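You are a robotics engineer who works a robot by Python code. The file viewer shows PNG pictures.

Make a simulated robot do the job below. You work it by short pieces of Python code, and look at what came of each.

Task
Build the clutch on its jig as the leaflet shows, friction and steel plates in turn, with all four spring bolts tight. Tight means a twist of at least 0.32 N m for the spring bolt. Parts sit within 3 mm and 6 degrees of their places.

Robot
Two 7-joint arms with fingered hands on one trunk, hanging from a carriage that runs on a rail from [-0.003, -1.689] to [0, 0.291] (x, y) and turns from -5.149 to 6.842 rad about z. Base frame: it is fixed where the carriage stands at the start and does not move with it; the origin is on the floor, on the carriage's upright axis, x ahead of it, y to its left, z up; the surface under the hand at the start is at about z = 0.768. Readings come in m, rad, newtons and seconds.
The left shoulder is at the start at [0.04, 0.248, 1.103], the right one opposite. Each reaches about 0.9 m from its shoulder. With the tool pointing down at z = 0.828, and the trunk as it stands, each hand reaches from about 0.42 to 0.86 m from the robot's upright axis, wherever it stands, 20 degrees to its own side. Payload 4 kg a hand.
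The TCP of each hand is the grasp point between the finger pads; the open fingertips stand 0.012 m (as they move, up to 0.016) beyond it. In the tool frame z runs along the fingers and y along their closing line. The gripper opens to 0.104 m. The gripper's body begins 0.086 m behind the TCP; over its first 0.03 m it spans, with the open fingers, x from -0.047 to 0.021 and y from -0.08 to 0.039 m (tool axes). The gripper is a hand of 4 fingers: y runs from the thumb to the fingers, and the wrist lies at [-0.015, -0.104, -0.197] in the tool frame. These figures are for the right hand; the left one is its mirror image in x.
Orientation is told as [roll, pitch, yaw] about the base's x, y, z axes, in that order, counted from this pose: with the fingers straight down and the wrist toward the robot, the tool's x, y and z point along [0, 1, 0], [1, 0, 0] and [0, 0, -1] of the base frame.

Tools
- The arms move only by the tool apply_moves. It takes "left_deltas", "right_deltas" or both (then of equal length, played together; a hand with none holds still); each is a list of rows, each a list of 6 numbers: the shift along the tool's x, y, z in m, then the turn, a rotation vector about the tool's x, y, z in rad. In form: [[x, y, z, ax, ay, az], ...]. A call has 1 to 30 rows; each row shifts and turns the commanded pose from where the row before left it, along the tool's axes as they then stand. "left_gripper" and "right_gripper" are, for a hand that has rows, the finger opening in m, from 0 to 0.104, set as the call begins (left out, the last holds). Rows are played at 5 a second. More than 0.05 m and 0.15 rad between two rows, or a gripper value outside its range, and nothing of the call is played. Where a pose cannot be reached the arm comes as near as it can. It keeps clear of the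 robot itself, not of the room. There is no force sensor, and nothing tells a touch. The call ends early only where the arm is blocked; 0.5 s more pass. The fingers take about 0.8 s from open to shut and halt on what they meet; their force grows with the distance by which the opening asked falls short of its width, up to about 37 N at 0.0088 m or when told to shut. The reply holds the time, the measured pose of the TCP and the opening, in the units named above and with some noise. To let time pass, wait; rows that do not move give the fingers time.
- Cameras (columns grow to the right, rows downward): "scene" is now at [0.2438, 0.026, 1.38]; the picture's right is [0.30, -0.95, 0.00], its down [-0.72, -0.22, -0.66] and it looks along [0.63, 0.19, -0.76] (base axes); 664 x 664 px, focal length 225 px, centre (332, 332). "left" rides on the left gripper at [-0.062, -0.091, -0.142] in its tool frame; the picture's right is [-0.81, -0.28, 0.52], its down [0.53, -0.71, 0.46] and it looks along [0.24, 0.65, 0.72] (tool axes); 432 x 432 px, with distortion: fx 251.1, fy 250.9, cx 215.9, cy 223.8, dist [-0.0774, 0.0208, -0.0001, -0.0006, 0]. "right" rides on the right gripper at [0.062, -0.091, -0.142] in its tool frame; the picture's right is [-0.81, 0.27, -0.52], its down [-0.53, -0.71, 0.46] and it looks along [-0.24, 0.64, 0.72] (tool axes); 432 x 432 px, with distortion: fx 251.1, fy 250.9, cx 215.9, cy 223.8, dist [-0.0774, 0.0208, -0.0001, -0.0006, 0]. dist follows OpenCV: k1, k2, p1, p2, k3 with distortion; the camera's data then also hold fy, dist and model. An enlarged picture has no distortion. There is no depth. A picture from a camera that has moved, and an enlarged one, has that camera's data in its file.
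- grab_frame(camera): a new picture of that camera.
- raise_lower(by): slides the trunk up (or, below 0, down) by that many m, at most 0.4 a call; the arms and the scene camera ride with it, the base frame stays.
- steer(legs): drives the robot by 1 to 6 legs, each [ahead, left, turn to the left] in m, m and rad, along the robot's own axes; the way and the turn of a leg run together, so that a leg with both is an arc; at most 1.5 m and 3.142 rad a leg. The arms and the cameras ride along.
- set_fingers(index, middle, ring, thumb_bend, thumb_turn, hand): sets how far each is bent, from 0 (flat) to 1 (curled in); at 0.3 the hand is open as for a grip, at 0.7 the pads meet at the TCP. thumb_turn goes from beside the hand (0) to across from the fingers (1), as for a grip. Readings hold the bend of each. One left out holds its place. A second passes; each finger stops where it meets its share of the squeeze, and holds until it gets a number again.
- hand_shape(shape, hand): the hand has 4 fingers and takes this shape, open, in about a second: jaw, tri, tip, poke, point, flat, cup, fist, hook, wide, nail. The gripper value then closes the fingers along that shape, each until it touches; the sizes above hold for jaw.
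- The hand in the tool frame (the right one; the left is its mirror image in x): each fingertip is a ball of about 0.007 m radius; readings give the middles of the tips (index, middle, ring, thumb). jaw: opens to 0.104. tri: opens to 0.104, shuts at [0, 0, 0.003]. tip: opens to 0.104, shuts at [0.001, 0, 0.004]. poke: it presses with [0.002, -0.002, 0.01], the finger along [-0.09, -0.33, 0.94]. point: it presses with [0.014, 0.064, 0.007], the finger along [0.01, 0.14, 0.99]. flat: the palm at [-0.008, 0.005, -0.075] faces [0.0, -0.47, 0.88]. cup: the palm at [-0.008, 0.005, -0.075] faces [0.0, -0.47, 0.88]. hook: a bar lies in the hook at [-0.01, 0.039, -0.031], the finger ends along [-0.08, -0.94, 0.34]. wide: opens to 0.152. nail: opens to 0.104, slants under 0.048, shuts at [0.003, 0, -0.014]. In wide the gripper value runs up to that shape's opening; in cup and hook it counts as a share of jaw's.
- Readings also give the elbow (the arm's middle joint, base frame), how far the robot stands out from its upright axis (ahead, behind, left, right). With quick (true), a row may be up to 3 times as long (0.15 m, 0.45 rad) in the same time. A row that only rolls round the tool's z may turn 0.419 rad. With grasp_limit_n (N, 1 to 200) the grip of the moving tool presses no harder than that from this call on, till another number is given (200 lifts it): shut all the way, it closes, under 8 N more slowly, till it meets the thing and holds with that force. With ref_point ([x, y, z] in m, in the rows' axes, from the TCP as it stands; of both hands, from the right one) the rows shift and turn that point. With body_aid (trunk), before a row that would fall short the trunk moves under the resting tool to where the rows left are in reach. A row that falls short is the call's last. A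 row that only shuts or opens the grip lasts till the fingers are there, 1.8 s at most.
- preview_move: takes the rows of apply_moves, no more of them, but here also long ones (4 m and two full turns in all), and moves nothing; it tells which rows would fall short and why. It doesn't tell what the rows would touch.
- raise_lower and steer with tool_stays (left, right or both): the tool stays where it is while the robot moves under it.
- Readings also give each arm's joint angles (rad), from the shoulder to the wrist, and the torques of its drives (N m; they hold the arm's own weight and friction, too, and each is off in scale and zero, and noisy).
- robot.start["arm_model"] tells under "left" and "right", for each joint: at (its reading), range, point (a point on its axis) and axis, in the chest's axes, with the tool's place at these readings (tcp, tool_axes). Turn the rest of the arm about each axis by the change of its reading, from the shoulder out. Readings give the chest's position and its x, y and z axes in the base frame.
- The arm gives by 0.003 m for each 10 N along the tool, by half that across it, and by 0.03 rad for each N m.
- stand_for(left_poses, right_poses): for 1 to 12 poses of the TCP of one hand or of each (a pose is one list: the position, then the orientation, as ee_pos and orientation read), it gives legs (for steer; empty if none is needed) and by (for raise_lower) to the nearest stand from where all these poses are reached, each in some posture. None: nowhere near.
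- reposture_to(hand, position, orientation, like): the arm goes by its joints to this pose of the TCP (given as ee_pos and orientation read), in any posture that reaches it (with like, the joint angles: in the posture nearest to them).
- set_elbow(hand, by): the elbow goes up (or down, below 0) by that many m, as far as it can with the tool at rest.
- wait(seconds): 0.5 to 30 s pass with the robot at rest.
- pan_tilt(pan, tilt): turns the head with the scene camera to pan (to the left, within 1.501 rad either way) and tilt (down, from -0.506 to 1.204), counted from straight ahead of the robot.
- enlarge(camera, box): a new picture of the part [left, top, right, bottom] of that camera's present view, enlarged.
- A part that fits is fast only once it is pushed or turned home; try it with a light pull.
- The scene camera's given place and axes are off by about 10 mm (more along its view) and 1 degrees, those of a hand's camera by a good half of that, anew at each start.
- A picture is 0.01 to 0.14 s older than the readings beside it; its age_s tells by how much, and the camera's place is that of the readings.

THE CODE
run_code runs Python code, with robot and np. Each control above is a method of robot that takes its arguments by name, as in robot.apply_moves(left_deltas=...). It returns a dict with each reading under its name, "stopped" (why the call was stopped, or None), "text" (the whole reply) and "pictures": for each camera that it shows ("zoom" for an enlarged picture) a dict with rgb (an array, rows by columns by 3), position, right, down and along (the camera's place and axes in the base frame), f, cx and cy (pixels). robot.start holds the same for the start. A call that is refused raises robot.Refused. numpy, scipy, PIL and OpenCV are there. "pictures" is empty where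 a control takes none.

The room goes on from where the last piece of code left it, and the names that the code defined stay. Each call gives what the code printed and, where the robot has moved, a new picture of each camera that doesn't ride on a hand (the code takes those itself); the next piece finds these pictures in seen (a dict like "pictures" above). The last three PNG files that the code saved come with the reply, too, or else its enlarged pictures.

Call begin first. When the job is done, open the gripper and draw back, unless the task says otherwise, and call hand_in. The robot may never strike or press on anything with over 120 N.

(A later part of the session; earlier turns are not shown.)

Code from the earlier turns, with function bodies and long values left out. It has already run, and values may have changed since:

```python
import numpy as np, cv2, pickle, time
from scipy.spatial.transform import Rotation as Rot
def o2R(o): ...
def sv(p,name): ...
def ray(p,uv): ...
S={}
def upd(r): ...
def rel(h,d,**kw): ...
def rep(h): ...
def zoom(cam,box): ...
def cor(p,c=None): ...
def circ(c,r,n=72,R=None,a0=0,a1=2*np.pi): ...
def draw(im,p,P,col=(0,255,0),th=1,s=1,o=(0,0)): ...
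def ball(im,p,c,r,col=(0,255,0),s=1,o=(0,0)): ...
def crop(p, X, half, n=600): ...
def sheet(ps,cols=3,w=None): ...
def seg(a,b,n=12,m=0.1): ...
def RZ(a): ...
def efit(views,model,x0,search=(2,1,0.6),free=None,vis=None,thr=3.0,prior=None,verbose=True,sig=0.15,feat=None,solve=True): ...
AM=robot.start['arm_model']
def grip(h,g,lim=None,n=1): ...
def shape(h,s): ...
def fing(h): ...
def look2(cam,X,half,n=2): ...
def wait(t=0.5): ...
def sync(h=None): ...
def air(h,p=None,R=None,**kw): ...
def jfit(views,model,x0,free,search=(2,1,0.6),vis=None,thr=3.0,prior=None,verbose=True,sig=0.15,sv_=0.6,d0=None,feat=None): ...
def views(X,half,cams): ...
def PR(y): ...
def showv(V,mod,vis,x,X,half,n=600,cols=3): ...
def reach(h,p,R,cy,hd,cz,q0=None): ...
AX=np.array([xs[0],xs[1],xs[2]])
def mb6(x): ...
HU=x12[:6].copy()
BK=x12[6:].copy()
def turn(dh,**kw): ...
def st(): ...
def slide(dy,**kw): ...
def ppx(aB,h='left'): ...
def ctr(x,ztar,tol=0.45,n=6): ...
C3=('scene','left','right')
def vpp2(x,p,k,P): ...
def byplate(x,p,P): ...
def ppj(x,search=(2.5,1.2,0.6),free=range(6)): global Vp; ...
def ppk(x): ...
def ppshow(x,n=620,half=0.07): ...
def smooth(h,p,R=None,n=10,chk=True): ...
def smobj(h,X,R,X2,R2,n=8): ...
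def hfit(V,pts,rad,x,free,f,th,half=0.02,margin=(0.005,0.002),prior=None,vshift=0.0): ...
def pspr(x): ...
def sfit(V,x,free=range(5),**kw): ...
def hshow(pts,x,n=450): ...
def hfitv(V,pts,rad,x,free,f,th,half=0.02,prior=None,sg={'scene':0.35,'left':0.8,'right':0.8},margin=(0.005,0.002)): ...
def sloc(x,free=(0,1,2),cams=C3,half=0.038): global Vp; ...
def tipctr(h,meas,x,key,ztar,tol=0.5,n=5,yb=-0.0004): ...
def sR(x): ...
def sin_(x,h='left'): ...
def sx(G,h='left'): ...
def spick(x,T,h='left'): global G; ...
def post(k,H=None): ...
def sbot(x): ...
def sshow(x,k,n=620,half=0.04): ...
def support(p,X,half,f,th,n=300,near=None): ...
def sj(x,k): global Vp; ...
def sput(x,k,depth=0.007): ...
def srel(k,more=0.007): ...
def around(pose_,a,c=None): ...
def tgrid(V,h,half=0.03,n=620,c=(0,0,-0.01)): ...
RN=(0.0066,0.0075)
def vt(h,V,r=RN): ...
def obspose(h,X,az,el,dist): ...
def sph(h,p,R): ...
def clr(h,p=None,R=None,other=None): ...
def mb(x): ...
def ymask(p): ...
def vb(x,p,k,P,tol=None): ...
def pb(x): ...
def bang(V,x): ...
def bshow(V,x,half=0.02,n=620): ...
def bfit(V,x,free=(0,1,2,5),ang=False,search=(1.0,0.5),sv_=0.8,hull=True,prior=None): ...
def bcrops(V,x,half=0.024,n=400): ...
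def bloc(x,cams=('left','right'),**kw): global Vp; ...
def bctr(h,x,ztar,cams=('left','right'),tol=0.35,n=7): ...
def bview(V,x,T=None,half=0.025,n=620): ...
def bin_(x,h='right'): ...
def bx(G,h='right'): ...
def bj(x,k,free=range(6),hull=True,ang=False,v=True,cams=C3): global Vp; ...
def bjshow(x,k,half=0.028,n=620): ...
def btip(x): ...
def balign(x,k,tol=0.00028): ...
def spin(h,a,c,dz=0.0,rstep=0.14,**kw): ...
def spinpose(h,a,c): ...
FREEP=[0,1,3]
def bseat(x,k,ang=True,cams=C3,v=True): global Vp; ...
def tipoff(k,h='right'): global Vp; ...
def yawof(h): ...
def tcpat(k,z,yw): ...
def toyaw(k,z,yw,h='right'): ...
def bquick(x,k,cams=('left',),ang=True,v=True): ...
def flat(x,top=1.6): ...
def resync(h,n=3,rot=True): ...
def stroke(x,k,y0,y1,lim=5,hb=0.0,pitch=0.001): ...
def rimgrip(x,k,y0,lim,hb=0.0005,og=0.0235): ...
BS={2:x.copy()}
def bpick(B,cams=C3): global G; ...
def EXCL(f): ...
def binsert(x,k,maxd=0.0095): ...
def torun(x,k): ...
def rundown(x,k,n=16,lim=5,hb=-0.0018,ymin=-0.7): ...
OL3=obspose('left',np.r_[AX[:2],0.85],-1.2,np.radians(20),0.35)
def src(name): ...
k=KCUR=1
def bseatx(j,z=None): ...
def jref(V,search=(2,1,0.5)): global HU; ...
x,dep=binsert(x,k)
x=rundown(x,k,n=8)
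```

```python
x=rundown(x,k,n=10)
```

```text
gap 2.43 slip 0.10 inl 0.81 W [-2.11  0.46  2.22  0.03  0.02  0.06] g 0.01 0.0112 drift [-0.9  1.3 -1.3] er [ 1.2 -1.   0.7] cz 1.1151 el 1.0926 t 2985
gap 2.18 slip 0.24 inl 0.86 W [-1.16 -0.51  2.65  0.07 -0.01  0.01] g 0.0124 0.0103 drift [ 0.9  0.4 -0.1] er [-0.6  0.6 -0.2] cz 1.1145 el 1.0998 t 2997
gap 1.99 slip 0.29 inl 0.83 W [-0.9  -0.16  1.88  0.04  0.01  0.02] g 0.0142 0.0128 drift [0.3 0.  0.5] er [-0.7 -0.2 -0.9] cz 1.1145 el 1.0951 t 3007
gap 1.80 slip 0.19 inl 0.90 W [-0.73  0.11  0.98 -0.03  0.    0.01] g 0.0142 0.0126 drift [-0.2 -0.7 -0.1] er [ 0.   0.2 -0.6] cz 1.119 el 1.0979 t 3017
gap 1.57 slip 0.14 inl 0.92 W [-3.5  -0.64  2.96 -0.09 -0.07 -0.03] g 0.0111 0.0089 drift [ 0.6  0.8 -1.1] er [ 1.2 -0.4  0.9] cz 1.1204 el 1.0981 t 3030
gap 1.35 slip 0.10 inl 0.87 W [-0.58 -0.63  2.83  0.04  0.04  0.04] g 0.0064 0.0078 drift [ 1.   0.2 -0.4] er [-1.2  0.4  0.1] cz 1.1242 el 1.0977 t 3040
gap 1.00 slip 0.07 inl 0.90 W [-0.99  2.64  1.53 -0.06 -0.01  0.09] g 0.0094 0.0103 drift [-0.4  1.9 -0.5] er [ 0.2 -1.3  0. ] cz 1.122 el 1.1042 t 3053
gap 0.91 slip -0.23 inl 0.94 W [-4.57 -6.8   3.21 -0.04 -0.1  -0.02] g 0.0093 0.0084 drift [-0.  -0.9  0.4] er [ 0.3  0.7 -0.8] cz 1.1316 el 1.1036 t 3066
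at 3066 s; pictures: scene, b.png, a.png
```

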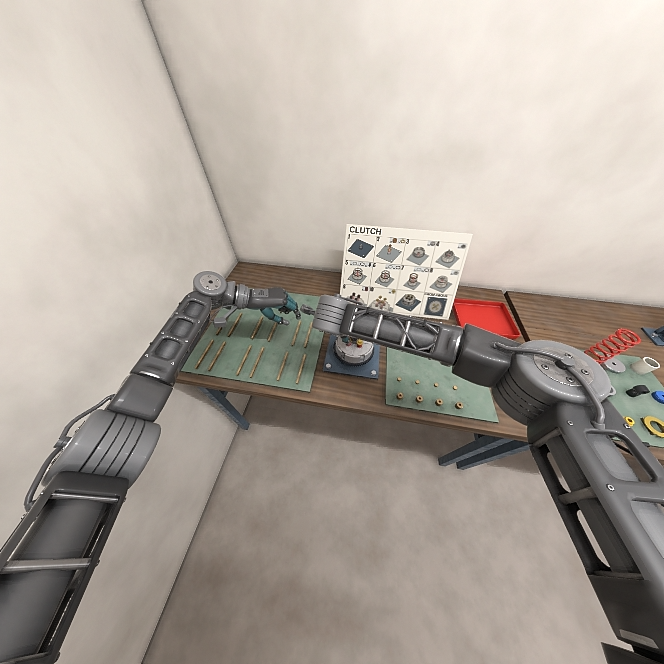

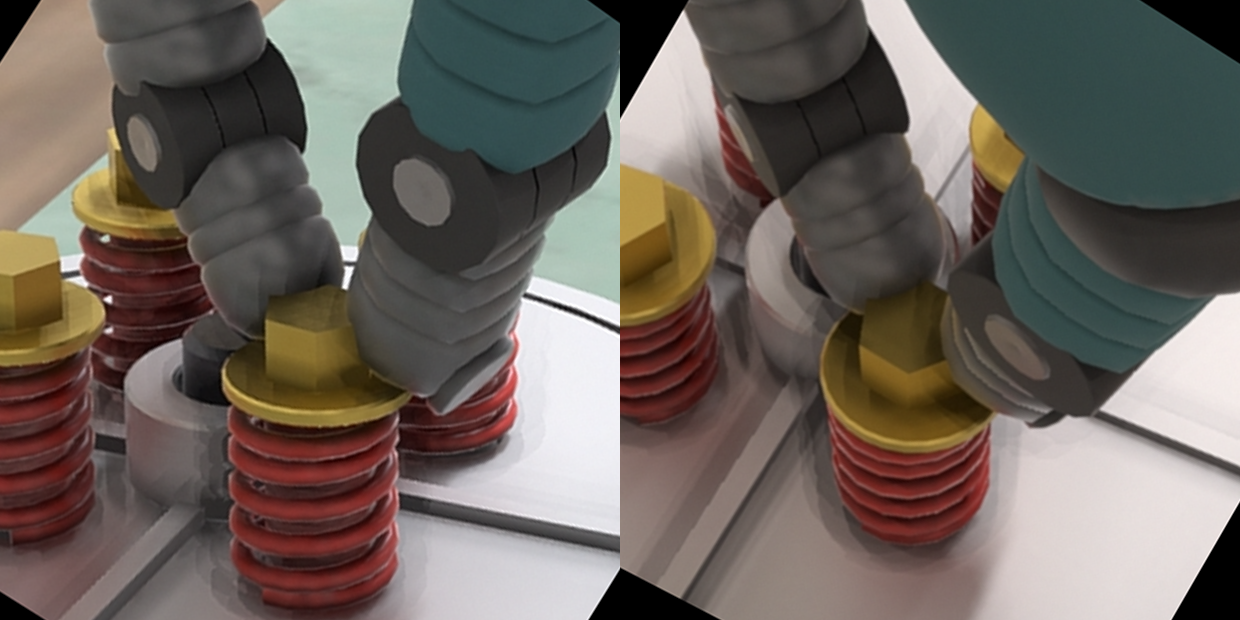

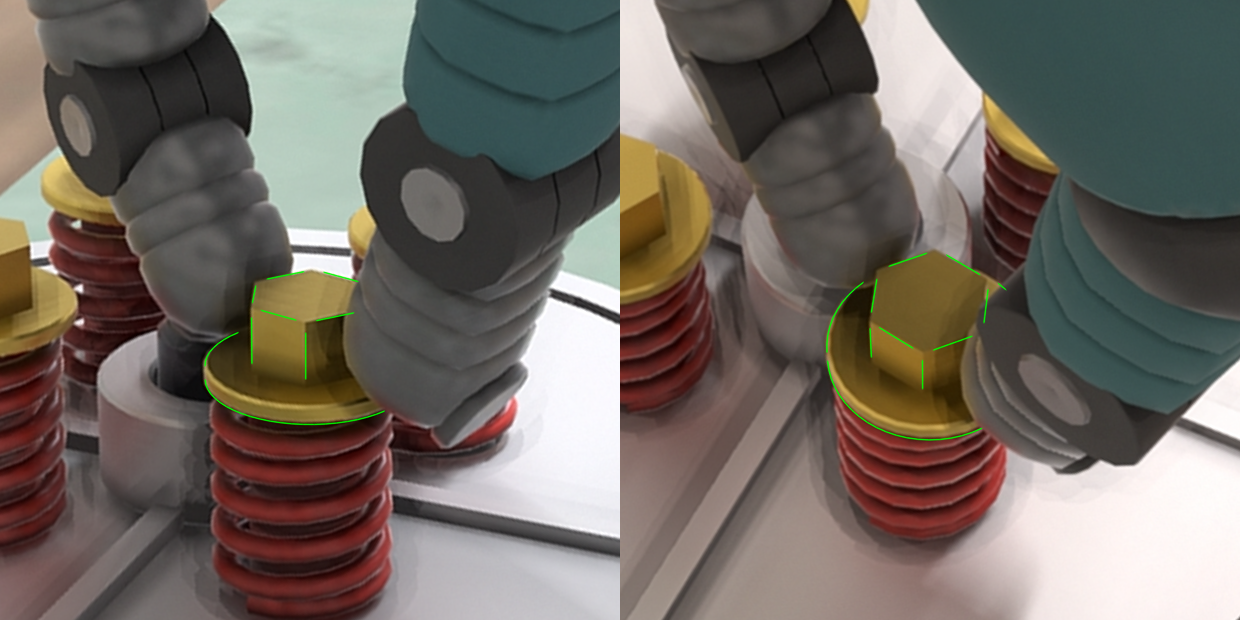

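```python
grip('right',0.019,200); rel('right',[0,0,0.03],v=False); toyaw(1,0.90,0.6); air('right',[0.64,-0.03,0.92],[0,0,0.7]); st()
for kk in range(4):
    KCUR=kk; BS[kk]=bseat(BS[kk],kk)
BS0={j:BS[j].copy() for j in BS}; print({j:round(np.degrees(BS[j][5]-HU[5])%60,1) for j in BS})
KCUR=None
air('right',[0.56,-0.22,0.95],[0,0,0.3])
pz=zoom('scene',[340,280,470,325]); a=cv2.resize(pz['rgb'],None,fx=1400/pz['rgb'].shape[1],fy=1400/pz['rgb'].shape[1],interpolation=cv2.INTER_CUBIC); sv(a,'a.png')
```

```text
right p [ 0.64   -0.0311  0.9199] o [ 0.001 -0.006  0.69 ] err mm [ 0.  -1.1 -0.1] rad [ 0.005 -0.004 -0.01 ] gap 0.018
chest [0.0007, 0.045, 1.1249] hd 0.255 elbows [0.2544, 0.4326, 1.0222] [0.3553, -0.3923, 1.1214] so [0.74, 0.094, 0.39, 0.581]
top 0.85493 gap to post mm 0.95 ang -28.825 inl 0.90 n 287 ref 0.84 hub -0.054
top 0.85492 gap to post mm 0.94 ang -26.932 inl 0.95 n 290 ref 0.84 hub -0.053
top 0.85495 gap to post mm 0.97 ang -46.035 inl 0.86 n 303 ref 0.86 hub -0.059
top 0.85490 gap to post mm 0.92 ang -25.639 inl 0.88 n 289 ref 0.85 hub -0.058
{2: np.float64(5.7), 0: np.float64(31.8), 3: np.float64(34.3), 1: np.float64(20.2)}
right p [ 0.5599 -0.2196  0.9491] o [ 0.    -0.004  0.296] err mm [-0.1  0.4 -0.9] rad [ 0.001 -0.004 -0.004] gap 0.018
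at 3072 s; pictures: scene, a.png
```

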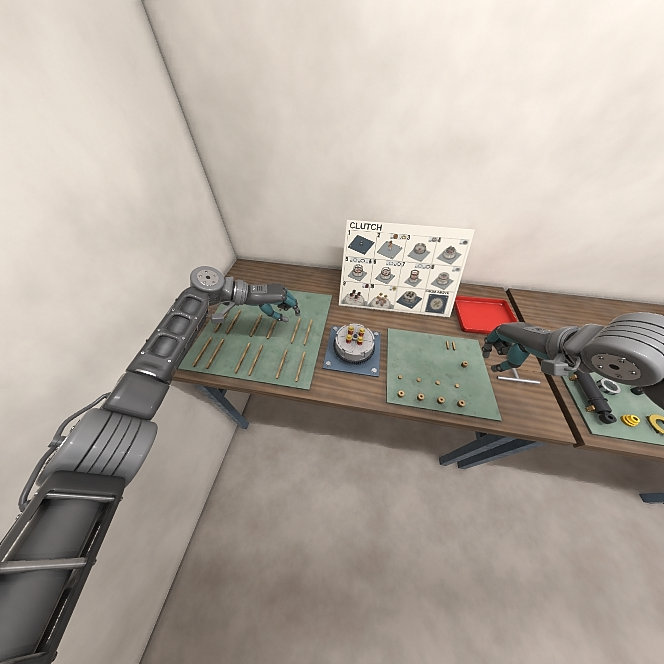

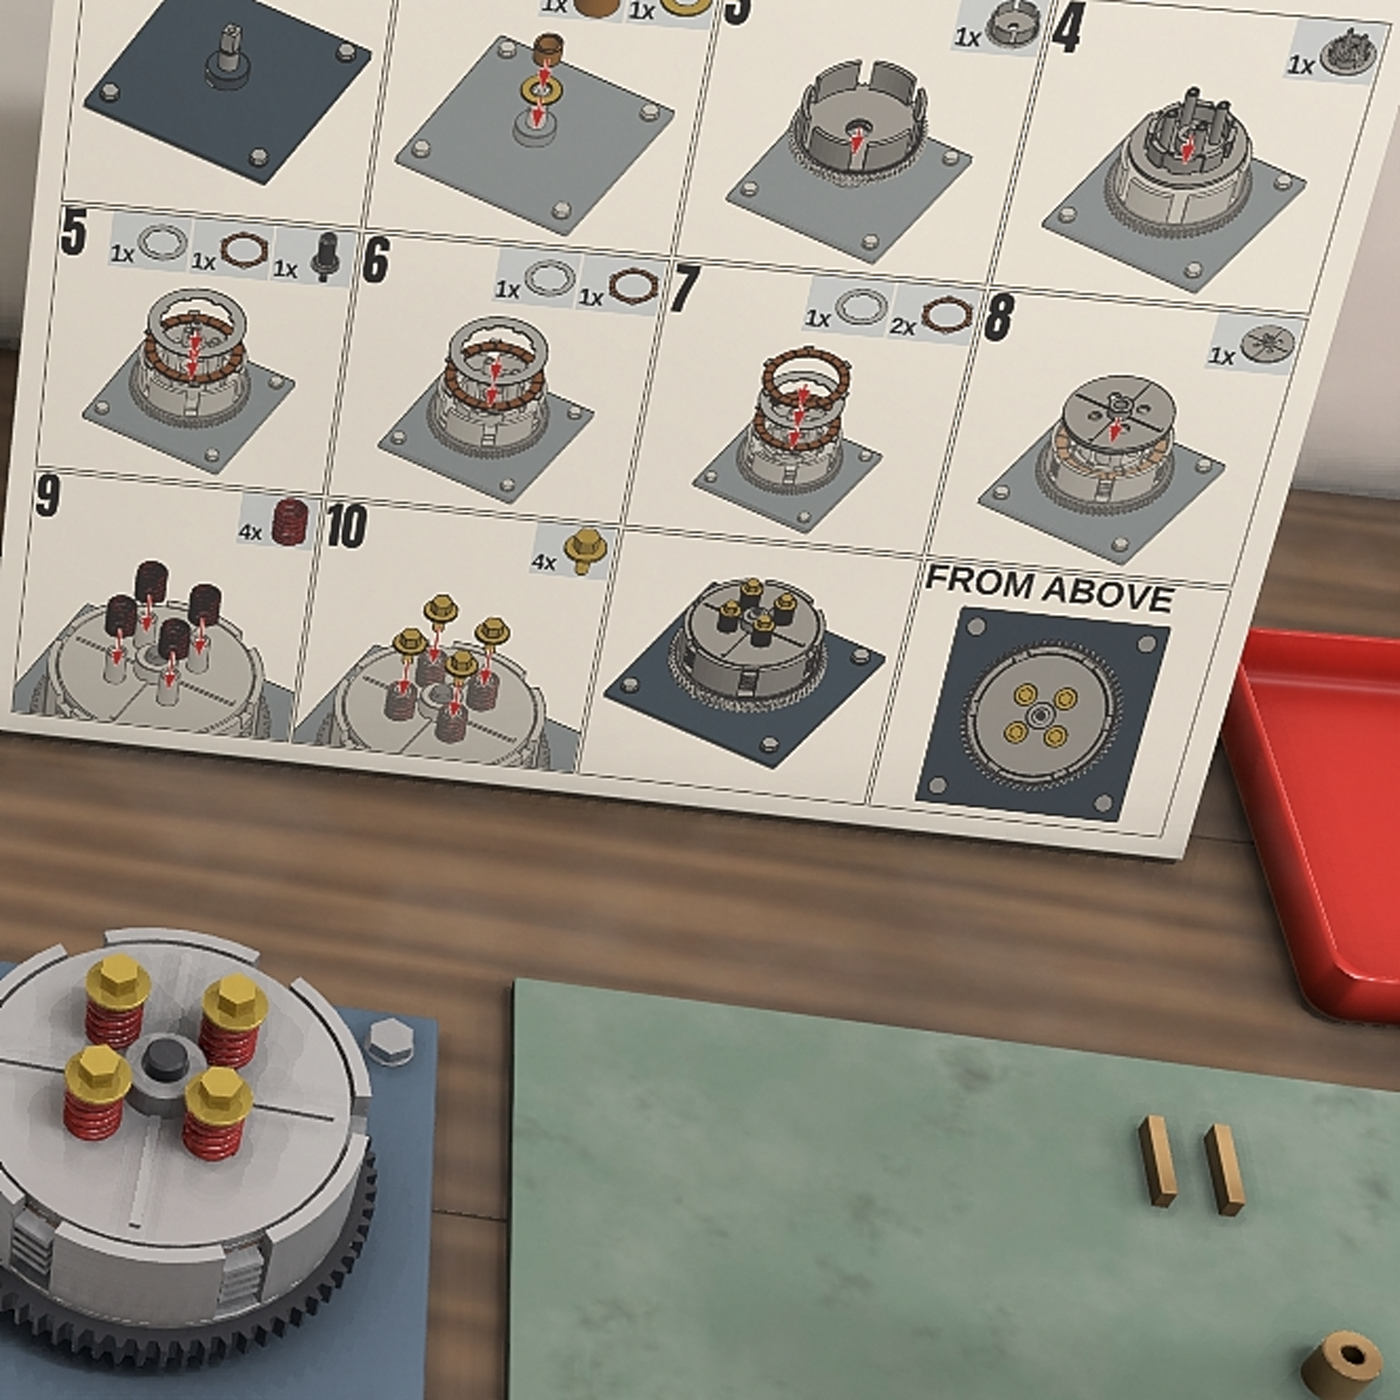

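```python
air('left',[0.60,0.27,0.96],[0,-0.2,-0.7]); 
turn(-0.255); sync(); air('right',[0.56,-0.22,0.95],[0,0,0.4]); air('left',[0.58,0.22,0.96],[0,-0.1,-0.7]); slide(-0.45); sync()
upd(robot.pan_tilt(pan=0.0,tilt=0.9)); st(); rep('left'); rep('right')
pz=zoom('scene',[280,290,400,410]); sv(pz['rgb'],'a.png')
```

```text
left p [0.5997 0.2706 0.96  ] o [ 0.004 -0.199 -0.699] err mm [-0.3  0.6 -0. ] rad [ 0.004 -0.002  0.002] gap 0.0218
chest [0.001, 0.0452, 1.1182] hd -0.001 elbows [0.3115, 0.457, 1.0381] [0.0552, -0.5276, 1.1205] so [0.684, 0.094, 0.495, 0.642]
right p [ 0.5603 -0.2213  0.9485] o [-0.001  0.002  0.398] err mm [ 0.3 -1.3 -1.5] rad [-0.002  0.001 -0.002] gap 0.018
left p [0.5813 0.2216 0.9602] o [ 0.003 -0.103 -0.7  ] err mm [1.3 1.6 0.2] rad [ 0.    -0.004  0.   ] gap 0.0218
chest [0.0006, -0.4028, 1.1203] hd 0.002 elbows [0.237, 0.0913, 1.0503] [0.1929, -0.9406, 1.1131] so [0.628, 0.094, 0.576, 0.608]
chest [-0.0001, -0.4034, 1.1218] hd 0.002 elbows [0.2413, 0.09, 1.0504] [0.1947, -0.9401, 1.1185] so [0.628, 0.094, 0.575, 0.608]
left p [ 0.5781 -0.2271  0.959 ] o [ 0.003 -0.1   -0.697] err mm [ 0.3 -1.2 -1.9] rad [-0.002  0.001 -0.   ] gap 0.0218
right p [ 0.559  -0.6694  0.9499] o [0.  0.  0.4] err mm [-1.2 -1.2  0. ] rad [0. 0. 0.] gap 0.018
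at 3082 s; pictures: scene, a.png
```

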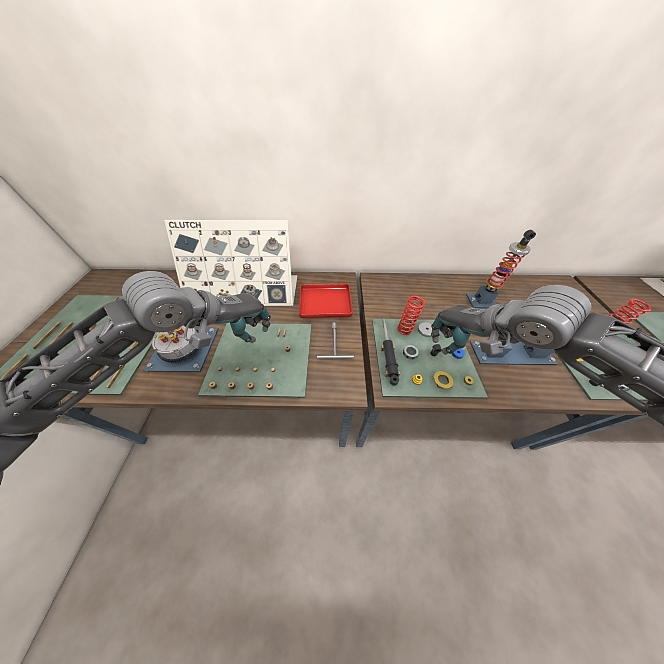

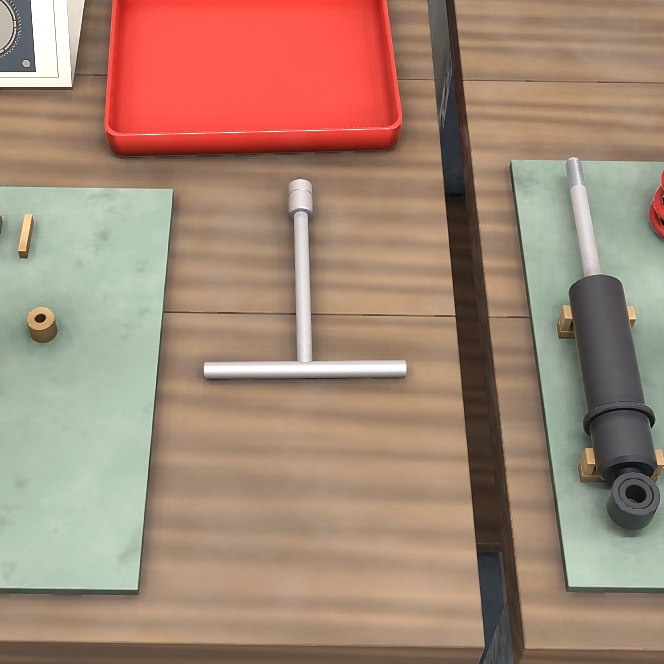

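```python
for n in ['efit','jfit','shifted','showv','show','look','look2','sph','seg','vt','vtips','ik']: src(n)
```

```text
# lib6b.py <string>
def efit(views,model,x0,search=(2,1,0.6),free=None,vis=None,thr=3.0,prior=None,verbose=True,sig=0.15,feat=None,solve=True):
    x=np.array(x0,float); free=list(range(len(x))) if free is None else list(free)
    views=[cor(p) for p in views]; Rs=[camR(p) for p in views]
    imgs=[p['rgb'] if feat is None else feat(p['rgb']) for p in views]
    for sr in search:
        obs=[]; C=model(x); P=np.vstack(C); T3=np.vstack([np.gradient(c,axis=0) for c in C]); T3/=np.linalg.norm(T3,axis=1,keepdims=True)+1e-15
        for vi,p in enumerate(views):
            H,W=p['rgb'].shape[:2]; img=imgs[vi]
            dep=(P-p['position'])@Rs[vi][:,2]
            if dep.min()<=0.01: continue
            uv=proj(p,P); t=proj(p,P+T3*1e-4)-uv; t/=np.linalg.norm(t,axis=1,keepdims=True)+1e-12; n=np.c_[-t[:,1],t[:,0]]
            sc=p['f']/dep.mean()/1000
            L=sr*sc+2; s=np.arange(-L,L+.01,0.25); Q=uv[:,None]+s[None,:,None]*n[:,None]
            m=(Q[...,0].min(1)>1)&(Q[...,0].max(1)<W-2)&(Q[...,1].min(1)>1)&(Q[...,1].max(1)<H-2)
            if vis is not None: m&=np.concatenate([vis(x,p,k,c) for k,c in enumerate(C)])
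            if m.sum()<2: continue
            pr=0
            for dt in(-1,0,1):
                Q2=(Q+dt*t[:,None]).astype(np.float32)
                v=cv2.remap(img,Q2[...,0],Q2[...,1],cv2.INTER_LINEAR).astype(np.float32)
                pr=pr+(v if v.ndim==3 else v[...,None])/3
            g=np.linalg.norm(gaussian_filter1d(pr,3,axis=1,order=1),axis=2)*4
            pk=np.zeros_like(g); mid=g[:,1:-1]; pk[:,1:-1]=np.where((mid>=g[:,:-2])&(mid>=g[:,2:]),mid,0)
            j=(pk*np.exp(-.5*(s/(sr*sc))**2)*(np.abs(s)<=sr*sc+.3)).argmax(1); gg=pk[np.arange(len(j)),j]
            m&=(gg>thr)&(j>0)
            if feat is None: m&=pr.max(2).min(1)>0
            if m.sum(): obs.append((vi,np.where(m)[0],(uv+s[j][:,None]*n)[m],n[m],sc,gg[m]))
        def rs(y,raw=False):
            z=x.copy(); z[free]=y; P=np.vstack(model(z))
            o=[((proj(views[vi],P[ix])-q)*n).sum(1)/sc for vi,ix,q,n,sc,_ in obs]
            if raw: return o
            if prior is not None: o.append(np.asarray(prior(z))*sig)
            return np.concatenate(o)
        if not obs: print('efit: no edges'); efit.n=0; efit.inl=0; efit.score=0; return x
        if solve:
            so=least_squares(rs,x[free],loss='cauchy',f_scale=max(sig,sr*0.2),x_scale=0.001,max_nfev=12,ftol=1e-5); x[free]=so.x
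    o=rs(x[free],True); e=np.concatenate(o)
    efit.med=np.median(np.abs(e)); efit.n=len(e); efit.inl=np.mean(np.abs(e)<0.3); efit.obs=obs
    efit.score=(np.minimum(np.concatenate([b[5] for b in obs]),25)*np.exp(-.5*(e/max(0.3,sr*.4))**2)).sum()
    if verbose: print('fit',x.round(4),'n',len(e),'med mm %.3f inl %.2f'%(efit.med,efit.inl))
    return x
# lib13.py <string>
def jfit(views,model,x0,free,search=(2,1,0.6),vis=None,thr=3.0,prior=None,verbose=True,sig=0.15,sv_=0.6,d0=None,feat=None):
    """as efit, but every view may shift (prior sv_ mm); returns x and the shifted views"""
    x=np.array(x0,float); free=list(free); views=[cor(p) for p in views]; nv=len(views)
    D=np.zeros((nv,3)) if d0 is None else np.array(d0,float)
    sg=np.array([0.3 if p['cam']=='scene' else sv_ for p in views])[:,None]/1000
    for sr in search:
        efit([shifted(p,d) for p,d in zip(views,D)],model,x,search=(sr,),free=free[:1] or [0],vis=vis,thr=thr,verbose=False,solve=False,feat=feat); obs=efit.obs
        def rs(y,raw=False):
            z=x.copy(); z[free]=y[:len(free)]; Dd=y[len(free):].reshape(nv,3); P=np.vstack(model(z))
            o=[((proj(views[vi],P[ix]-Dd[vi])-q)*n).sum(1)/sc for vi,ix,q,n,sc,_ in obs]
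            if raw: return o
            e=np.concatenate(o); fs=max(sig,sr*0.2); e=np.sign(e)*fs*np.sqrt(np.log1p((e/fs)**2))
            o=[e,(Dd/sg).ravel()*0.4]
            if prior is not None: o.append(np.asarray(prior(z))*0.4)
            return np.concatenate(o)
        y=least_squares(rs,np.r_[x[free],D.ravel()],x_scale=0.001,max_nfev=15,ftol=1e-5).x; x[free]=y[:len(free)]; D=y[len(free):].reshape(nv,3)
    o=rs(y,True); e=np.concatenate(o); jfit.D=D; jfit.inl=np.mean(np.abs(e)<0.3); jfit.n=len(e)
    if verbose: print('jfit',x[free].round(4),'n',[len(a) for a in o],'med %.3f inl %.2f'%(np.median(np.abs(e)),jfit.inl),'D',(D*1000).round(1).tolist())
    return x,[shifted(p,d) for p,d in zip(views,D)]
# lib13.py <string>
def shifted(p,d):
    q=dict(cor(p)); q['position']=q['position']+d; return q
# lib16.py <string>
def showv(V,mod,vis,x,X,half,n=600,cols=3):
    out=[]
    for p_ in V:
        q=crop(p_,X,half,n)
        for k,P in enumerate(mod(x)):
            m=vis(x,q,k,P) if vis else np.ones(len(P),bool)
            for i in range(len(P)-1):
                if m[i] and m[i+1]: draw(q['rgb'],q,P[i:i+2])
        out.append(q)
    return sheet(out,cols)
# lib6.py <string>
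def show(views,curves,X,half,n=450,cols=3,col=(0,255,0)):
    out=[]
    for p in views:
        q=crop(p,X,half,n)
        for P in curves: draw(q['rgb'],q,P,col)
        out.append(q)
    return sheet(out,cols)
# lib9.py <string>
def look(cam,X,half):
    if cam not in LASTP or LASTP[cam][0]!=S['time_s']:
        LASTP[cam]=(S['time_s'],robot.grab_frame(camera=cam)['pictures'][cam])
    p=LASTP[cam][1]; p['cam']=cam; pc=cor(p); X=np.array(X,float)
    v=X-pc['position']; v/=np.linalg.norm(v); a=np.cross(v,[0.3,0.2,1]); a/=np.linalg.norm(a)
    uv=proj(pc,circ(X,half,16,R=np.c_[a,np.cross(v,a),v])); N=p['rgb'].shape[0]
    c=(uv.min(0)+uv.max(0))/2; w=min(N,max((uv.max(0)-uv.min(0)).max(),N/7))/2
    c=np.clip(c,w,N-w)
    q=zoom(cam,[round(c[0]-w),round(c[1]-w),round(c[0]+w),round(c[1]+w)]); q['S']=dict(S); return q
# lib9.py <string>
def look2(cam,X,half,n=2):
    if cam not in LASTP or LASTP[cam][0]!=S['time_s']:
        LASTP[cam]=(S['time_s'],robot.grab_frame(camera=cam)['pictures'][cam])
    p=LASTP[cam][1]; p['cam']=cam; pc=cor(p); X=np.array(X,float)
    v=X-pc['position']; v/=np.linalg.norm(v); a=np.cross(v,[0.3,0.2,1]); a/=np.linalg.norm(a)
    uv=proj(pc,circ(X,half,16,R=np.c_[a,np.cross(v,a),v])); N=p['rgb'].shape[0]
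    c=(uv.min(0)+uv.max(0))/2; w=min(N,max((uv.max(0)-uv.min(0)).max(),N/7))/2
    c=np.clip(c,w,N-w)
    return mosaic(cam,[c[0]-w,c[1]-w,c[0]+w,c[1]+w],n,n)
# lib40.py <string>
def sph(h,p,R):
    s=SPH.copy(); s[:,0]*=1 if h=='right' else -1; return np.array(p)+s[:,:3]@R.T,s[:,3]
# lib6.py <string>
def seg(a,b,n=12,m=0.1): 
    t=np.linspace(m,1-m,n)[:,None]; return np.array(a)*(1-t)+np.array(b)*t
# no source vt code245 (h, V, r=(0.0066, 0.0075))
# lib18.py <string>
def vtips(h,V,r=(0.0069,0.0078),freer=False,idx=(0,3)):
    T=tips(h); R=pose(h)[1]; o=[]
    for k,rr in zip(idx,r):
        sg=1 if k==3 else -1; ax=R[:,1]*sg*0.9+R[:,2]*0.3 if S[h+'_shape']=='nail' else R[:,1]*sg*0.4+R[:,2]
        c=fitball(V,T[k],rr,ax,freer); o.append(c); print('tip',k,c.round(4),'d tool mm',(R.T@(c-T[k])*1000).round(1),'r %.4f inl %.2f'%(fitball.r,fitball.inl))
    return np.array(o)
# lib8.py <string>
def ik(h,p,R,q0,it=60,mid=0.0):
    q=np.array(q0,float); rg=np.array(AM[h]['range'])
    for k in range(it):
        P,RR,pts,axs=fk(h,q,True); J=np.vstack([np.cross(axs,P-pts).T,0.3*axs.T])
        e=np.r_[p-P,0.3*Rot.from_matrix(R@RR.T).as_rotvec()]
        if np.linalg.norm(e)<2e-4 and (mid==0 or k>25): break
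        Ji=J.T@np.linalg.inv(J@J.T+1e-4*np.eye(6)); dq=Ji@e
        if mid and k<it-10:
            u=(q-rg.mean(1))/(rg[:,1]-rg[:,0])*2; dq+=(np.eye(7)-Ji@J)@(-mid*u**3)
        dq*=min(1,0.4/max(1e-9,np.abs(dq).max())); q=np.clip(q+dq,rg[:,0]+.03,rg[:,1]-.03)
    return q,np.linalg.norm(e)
at 3082 s; pictures: none, as the robot has not moved
```

```python
open('lib53.py','w').write('''
WD=np.array([0.059,0.005,0.005,0.118,0.145,0.0085])  # half bar, r bar, r shaft, socket start, length, r socket
def wR(x): return Rot.from_rotvec(x[3:6]).as_matrix()
def sil(a,b,r,c,n,m=0.03):
    d=(b-a)/np.linalg.norm(b-a); v=c-a; v=v-d*(v@d); D=np.linalg.norm(v); v/=D; w=np.cross(d,v); s=r/D
    return [seg(a+r*(s*v+g*np.sqrt(1-s*s)*w),b+r*(s*v+g*np.sqrt(1-s*s)*w),n,m) for g in(-1,1)]
def rim(c0,d,r,c,n=12):
    # the end rim of a cylinder whose end face has the outward normal d: all of it if the face is seen, else the near half
    v=c-c0; front=v@d>0; v=v-d*(v@d); v/=np.linalg.norm(v); w=np.cross(d,v); R=np.c_[v,w,d]
    return circ(c0,r,n,R,np.pi/2+0.25,1.5*np.pi-0.25) if front else circ(c0,r,n,R,-np.pi/2+0.25,np.pi/2-0.25)
def mw1(x,c):
    o=x[:3]; R=wR(x); u=R[:,0]; d=R[:,2]; hb,rb,rs,s0,L,rk=x[6:12]
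    C=sil(o+u*0.008,o+u*hb,rb,c,14)+sil(o-u*0.008,o-u*hb,rb,c,14)+sil(o+d*0.008,o+d*(s0-0.008),rs,c,30)+sil(o+d*s0,o+d*L,rk,c,16,0.08)
    C+=[rim(o+u*hb,u,rb,c,8),rim(o-u*hb,-u,rb,c,8),rim(o+d*L,d,rk,c,16),rim(o+d*s0,-d,rk,c,12)]
    return C
def wmodel(V):
    cs=[cor(p)['position'] for p in V]; nm=[p['cam'] for p in V]
    M=lambda x:sum([mw1(x,c) for c in cs],[])
    def vis(x,p,k,P):
        ok=np.full(len(P),nm[k//12]==p['cam'] and (k%12) not in wmodel.skip)
        if ok[0] and wmodel.occ:
            v=P-p['position']; L=np.linalg.norm(v,axis=1); v=v/L[:,None]
            for c,r in wmodel.occ:
                t=(c-p['position'])@v.T; dd=np.linalg.norm(c-p['position']-t[:,None]*v,axis=1); ok&=~((dd<r)&(t<L+0.004))
        return ok
    return M,vis
wmodel.skip=(); wmodel.occ=[]
def wfit(V,x,free=range(6),search=(3,1.5,0.7),sv_=0.7,v=True,prior=None):
    M,vis=wmodel(V); x=np.array(x,float)
    if sv_>0.15: x,V=jfit(V,M,x,free,search=search,vis=vis,sv_=sv_,verbose=False,prior=prior); wfit.inl=jfit.inl; wfit.n=jfit.n
    else: x=efit(V,M,x,search=search,free=free,vis=vis,verbose=False,prior=prior); wfit.inl=efit.inl; wfit.n=efit.n
    if v: print('T',x[:3].round(4),'shaft',wR(x)[:,2].round(3),'bar',wR(x)[:,0].round(3),'inl %.2f n %d'%(wfit.inl,wfit.n))
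    return x,V
def wshow(V,x,X=None,half=0.1,n=620):
    M,vis=wmodel(V); X=x[:3]+wR(x)[:,2]*0.065 if X is None else X
    return showv(V,M,vis,x,X,half,n)
def wmake(o,R): return np.r_[o,Rot.from_matrix(R).as_rotvec(),WD]
def wviews(x,cams,half=0.095): 
    X=x[:3]+wR(x)[:,2]*0.06; S['time_s']+=1e-4; return [look2(c,X,half) for c in cams]
''')
exec(open('lib53.py').read())
pz['cam']='scene'; pc=cor(pz)
def onz(p,uv,z):
    d=ray(p,uv); return p['position']+d*(z-p['position'][2])/d[2]
for uv,z in(((204,371),0.765),((406,369),0.765),((300,183),0.7685),((301,212),0.768)): print(onz(pc,np.array(uv,float),z).round(4))
for cy,hd in((-0.40,0),(-0.40,-0.15),(-0.40,-0.3),(-0.48,-0.2),(-0.33,-0.3)):
    for cz in(1.05,1.1):
        q,e=reach('left',np.array([0.675,-0.41,0.77]),o2R([0,0,-np.pi/2]),cy,hd,cz); print(cy,hd,cz,q,round(e,4))
print(np.array(AM['left']['range']).T, np.array(AM['right']['range']).T)
```

```text
[ 0.6355 -0.3583  0.765 ]
[ 0.6386 -0.4779  0.765 ]
[ 0.7801 -0.4147  0.7685]
[ 0.7557 -0.4154  0.768 ]
-0.4 0 1.05 [ 1.32 -0.03 -1.04  0.44  1.59 -1.32 -1.24] 0.0001
-0.4 0 1.1 [ 1.31 -0.16 -0.86  0.18  1.43 -1.28 -1.41] 0.0019
-0.4 -0.15 1.05 [ 1.21  0.33 -1.05  0.9   1.6  -1.29 -1.02] 0.0
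-0.4 -0.15 1.1 [ 1.15  0.3  -1.05  0.82  1.59 -1.23 -1.1 ] 0.0
-0.4 -0.3 1.05 [ 1.12  0.61 -1.01  1.16  1.62 -1.25 -0.9 ] 0.0
-0.4 -0.3 1.1 [ 1.06  0.58 -1.02  1.11  1.6  -1.19 -0.97] 0.0
-0.48 -0.2 1.05 [ 1.14  0.6  -1.01  1.09  1.66 -1.32 -1.05] 0.0
-0.48 -0.2 1.1 [ 1.08  0.57 -1.01  1.03  1.65 -1.26 -1.12] 0.0
-0.33 -0.3 1.05 [ 1.17  0.44 -1.04  1.04  1.56 -1.23 -0.86] 0.0
-0.33 -0.3 1.1 [ 1.11  0.41 -1.05  0.97  1.55 -1.16 -0.93] 0.0
[[-1.1519 -0.4014 -2.5656  0.0349 -2.8623 -2.0071 -3.002 ]
 [ 2.9671  2.5656  2.5656  2.5133  2.8623  2.0071  3.002 ]] [[-1.1519 -0.4014 -2.5656  0.0349 -2.8623 -2.0071 -3.002 ]
 [ 2.9671  2.5656  2.5656  2.5133  2.8623  2.0071  3.002 ]]
at 3082 s; pictures: none, as the robot has not moved
```

```python
turn(-0.2,tool_stays='both'); sync(); upd(robot.pan_tilt(pan=0.15,tilt=0.9))
shape('left','nail'); grip('left',0.022,200)
aw=0.024; Rw=np.c_[[-np.sin(aw),np.cos(aw),0],[0,0,1],[np.cos(aw),np.sin(aw),0]]; print(np.linalg.det(Rw))
XW=wmake([0.637,-0.418,0.765],Rw)
air('left',[0.68,-0.417,0.93],[0,0,-np.pi/2+aw],v=False); air('left',[0.68,-0.417,0.83],None)
O=obspose('right',[0.68,-0.417,0.77],0.55,np.radians(33),0.34); print(O[0],clr('right',O[0],O[1]))
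air('right',np.r_[O[0][:2],0.93],O[1],v=False); air('right',O[0],O[1]); st()
V=wviews(XW,C3); XW,Vp=wfit(V,XW,search=(5,3,1.5,0.7),sv_=1.5); XW,Vp=wfit(Vp,XW,free=range(12),search=(1.5,0.7,0.5)); print(XW[6:].round(4)); sv(wshow(Vp,XW),'a.png')
```

```text
chest [0.0, -0.4029, 1.1213] hd -0.196 elbows [0.2504, 0.1077, 1.0827] [0.1768, -0.9206, 1.115] so [0.655, 0.094, 0.631, 0.544]
0.9999999999999999
left p [ 0.6812 -0.4197  0.8309] o [-0.001  0.002 -1.549] err mm [ 1.2 -2.7  0.9] rad [-0.     0.001 -0.001] gap 0.0218
[ 0.5739 -0.5548  0.8394] {'table': 31, 'jig': 554, 'posts': 585, 'leaf': 274, 'hand': 86}
right p [ 0.5749 -0.5558  0.8368] o [ 0.004 -0.245  0.553] err mm [ 1.  -1.  -2.6] rad [0.004 0.001 0.004] gap 0.018
chest [-0.0008, -0.4043, 1.1219] hd -0.196 elbows [0.3912, -0.129, 1.0194] [0.2049, -0.8895, 1.0479] so [0.722, 0.094, 0.429, 0.506]
T [ 0.6397 -0.4184  0.762 ] shaft [1.    0.025 0.007] bar [-0.025  1.     0.002] inl 0.70 n 462
T [ 0.64   -0.4179  0.7615] shaft [0.999 0.024 0.024] bar [-0.024  1.     0.001] inl 0.93 n 469
[0.0599 0.005  0.0046 0.1153 0.1423 0.0079]
at 3095 s; pictures: scene, a.png
```

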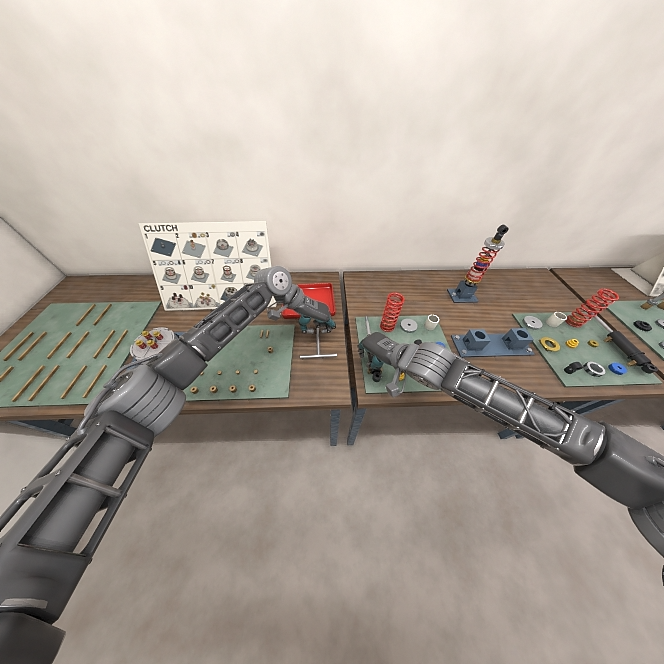

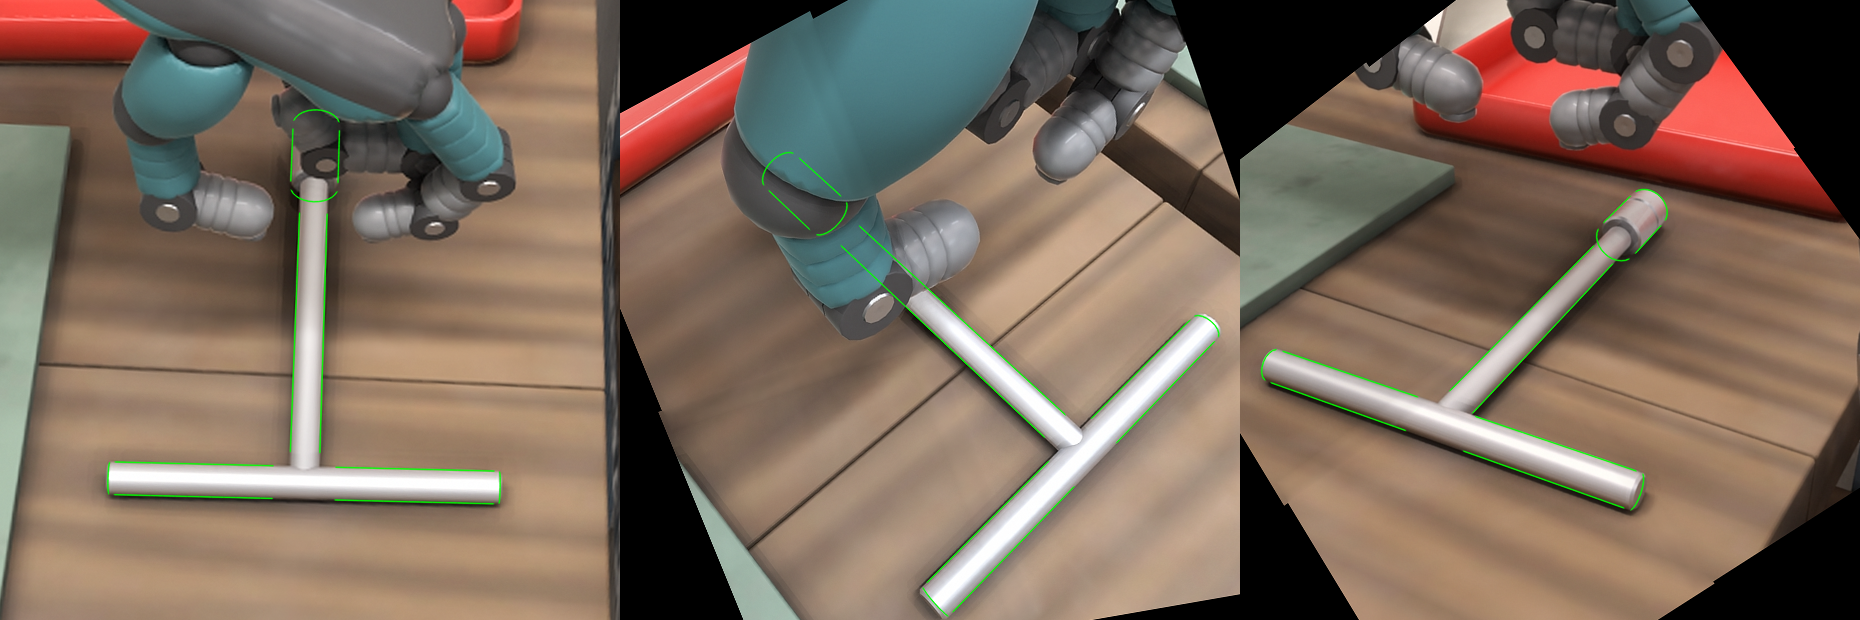

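```python
WD[:]=[0.06,0.005,0.0045,0.119,0.142,0.008]; XW[6:]=WD; XW0=XW.copy()
SP=0.047
def wpt(x,s): return x[:3]+wR(x)[:,2]*s
tnl=np.array([-0.0026,0,-0.0145]); Rl=o2R([-0.10,0,-np.pi/2+aw]); c=wpt(XW,SP); c[2]=0.766
air('left',c+[0,0,0.022]-Rl@tnl,Rl); fing('left')
O=obspose('right',c,0.35,np.radians(25),0.31); print(O[0],clr('right',O[0],O[1]))
air('right',O[0]+[0,0,0.012],O[1])
V=wviews(XW,C3); XW,Vp=wfit(V,XW,search=(2,1,0.6)); a=wshow(Vp,XW)
V=views(c+[0,0,0.008],0.04,C3); x_,Vp=wfit(V,XW,free=[1],search=(2,1,0.6)); T=vt('left',Vp); print(((T-wpt(x_,SP))@wR(x_)*1000).round(1))
def wtips(V,x,T,X,half=0.04,n=620,rr=RN):
    M,vis=wmodel(V); out=[]
    for p in V:
        q=crop(p,X,half,n)
        for k,P in enumerate(M(x)):
            m=vis(x,q,k,P)
            for i in range(len(P)-1):
                if m[i] and m[i+1]: draw(q['rgb'],q,P[i:i+2])
        if T is not None:
            for t,r in zip(T,rr): ball(q['rgb'],q,t,r,(255,0,0))
        out.append(q)
    return sheet(out,3)
sv(np.vstack([a,wtips(Vp,x_,T,c+[0,0,0.008])]),'a.png')
```

```text
left p [ 0.6896 -0.4174  0.7734] o [-0.099 -0.002 -1.546] err mm [ 1.5 -0.6  0.1] rad [-0.002 -0.001  0.001] gap 0.0218
left nail gap 0.0218 bend [0.72, 0.93, 0.95, 0.5, 1.0] tips mm [[-3.0, 17.9, -12.6], [8.7, -4.4, -46.9], [24.3, -6.2, -55.4], [-2.4, -19.2, -14.4]]
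[ 0.5735 -0.5242  0.7994] {'table': -12, 'jig': 528, 'posts': 562, 'leaf': 254, 'hand': 90}
right p [ 0.5747 -0.5229  0.8111] o [ 0.001 -0.387  0.35 ] err mm [ 1.2  1.3 -0.3] rad [ 0.002 -0.003  0.   ] gap 0.018
T [ 0.6392 -0.4181  0.7634] shaft [1.    0.021 0.019] bar [-0.021  1.    -0.003] inl 0.72 n 423
T [ 0.6392 -0.4179  0.7634] shaft [1.    0.021 0.019] bar [-0.021  1.    -0.003] inl 0.71 n 287
[[-17.9  20.7   4.3]
 [ 18.6  21.6   5. ]]
at 3097 s; pictures: scene, a.png
```

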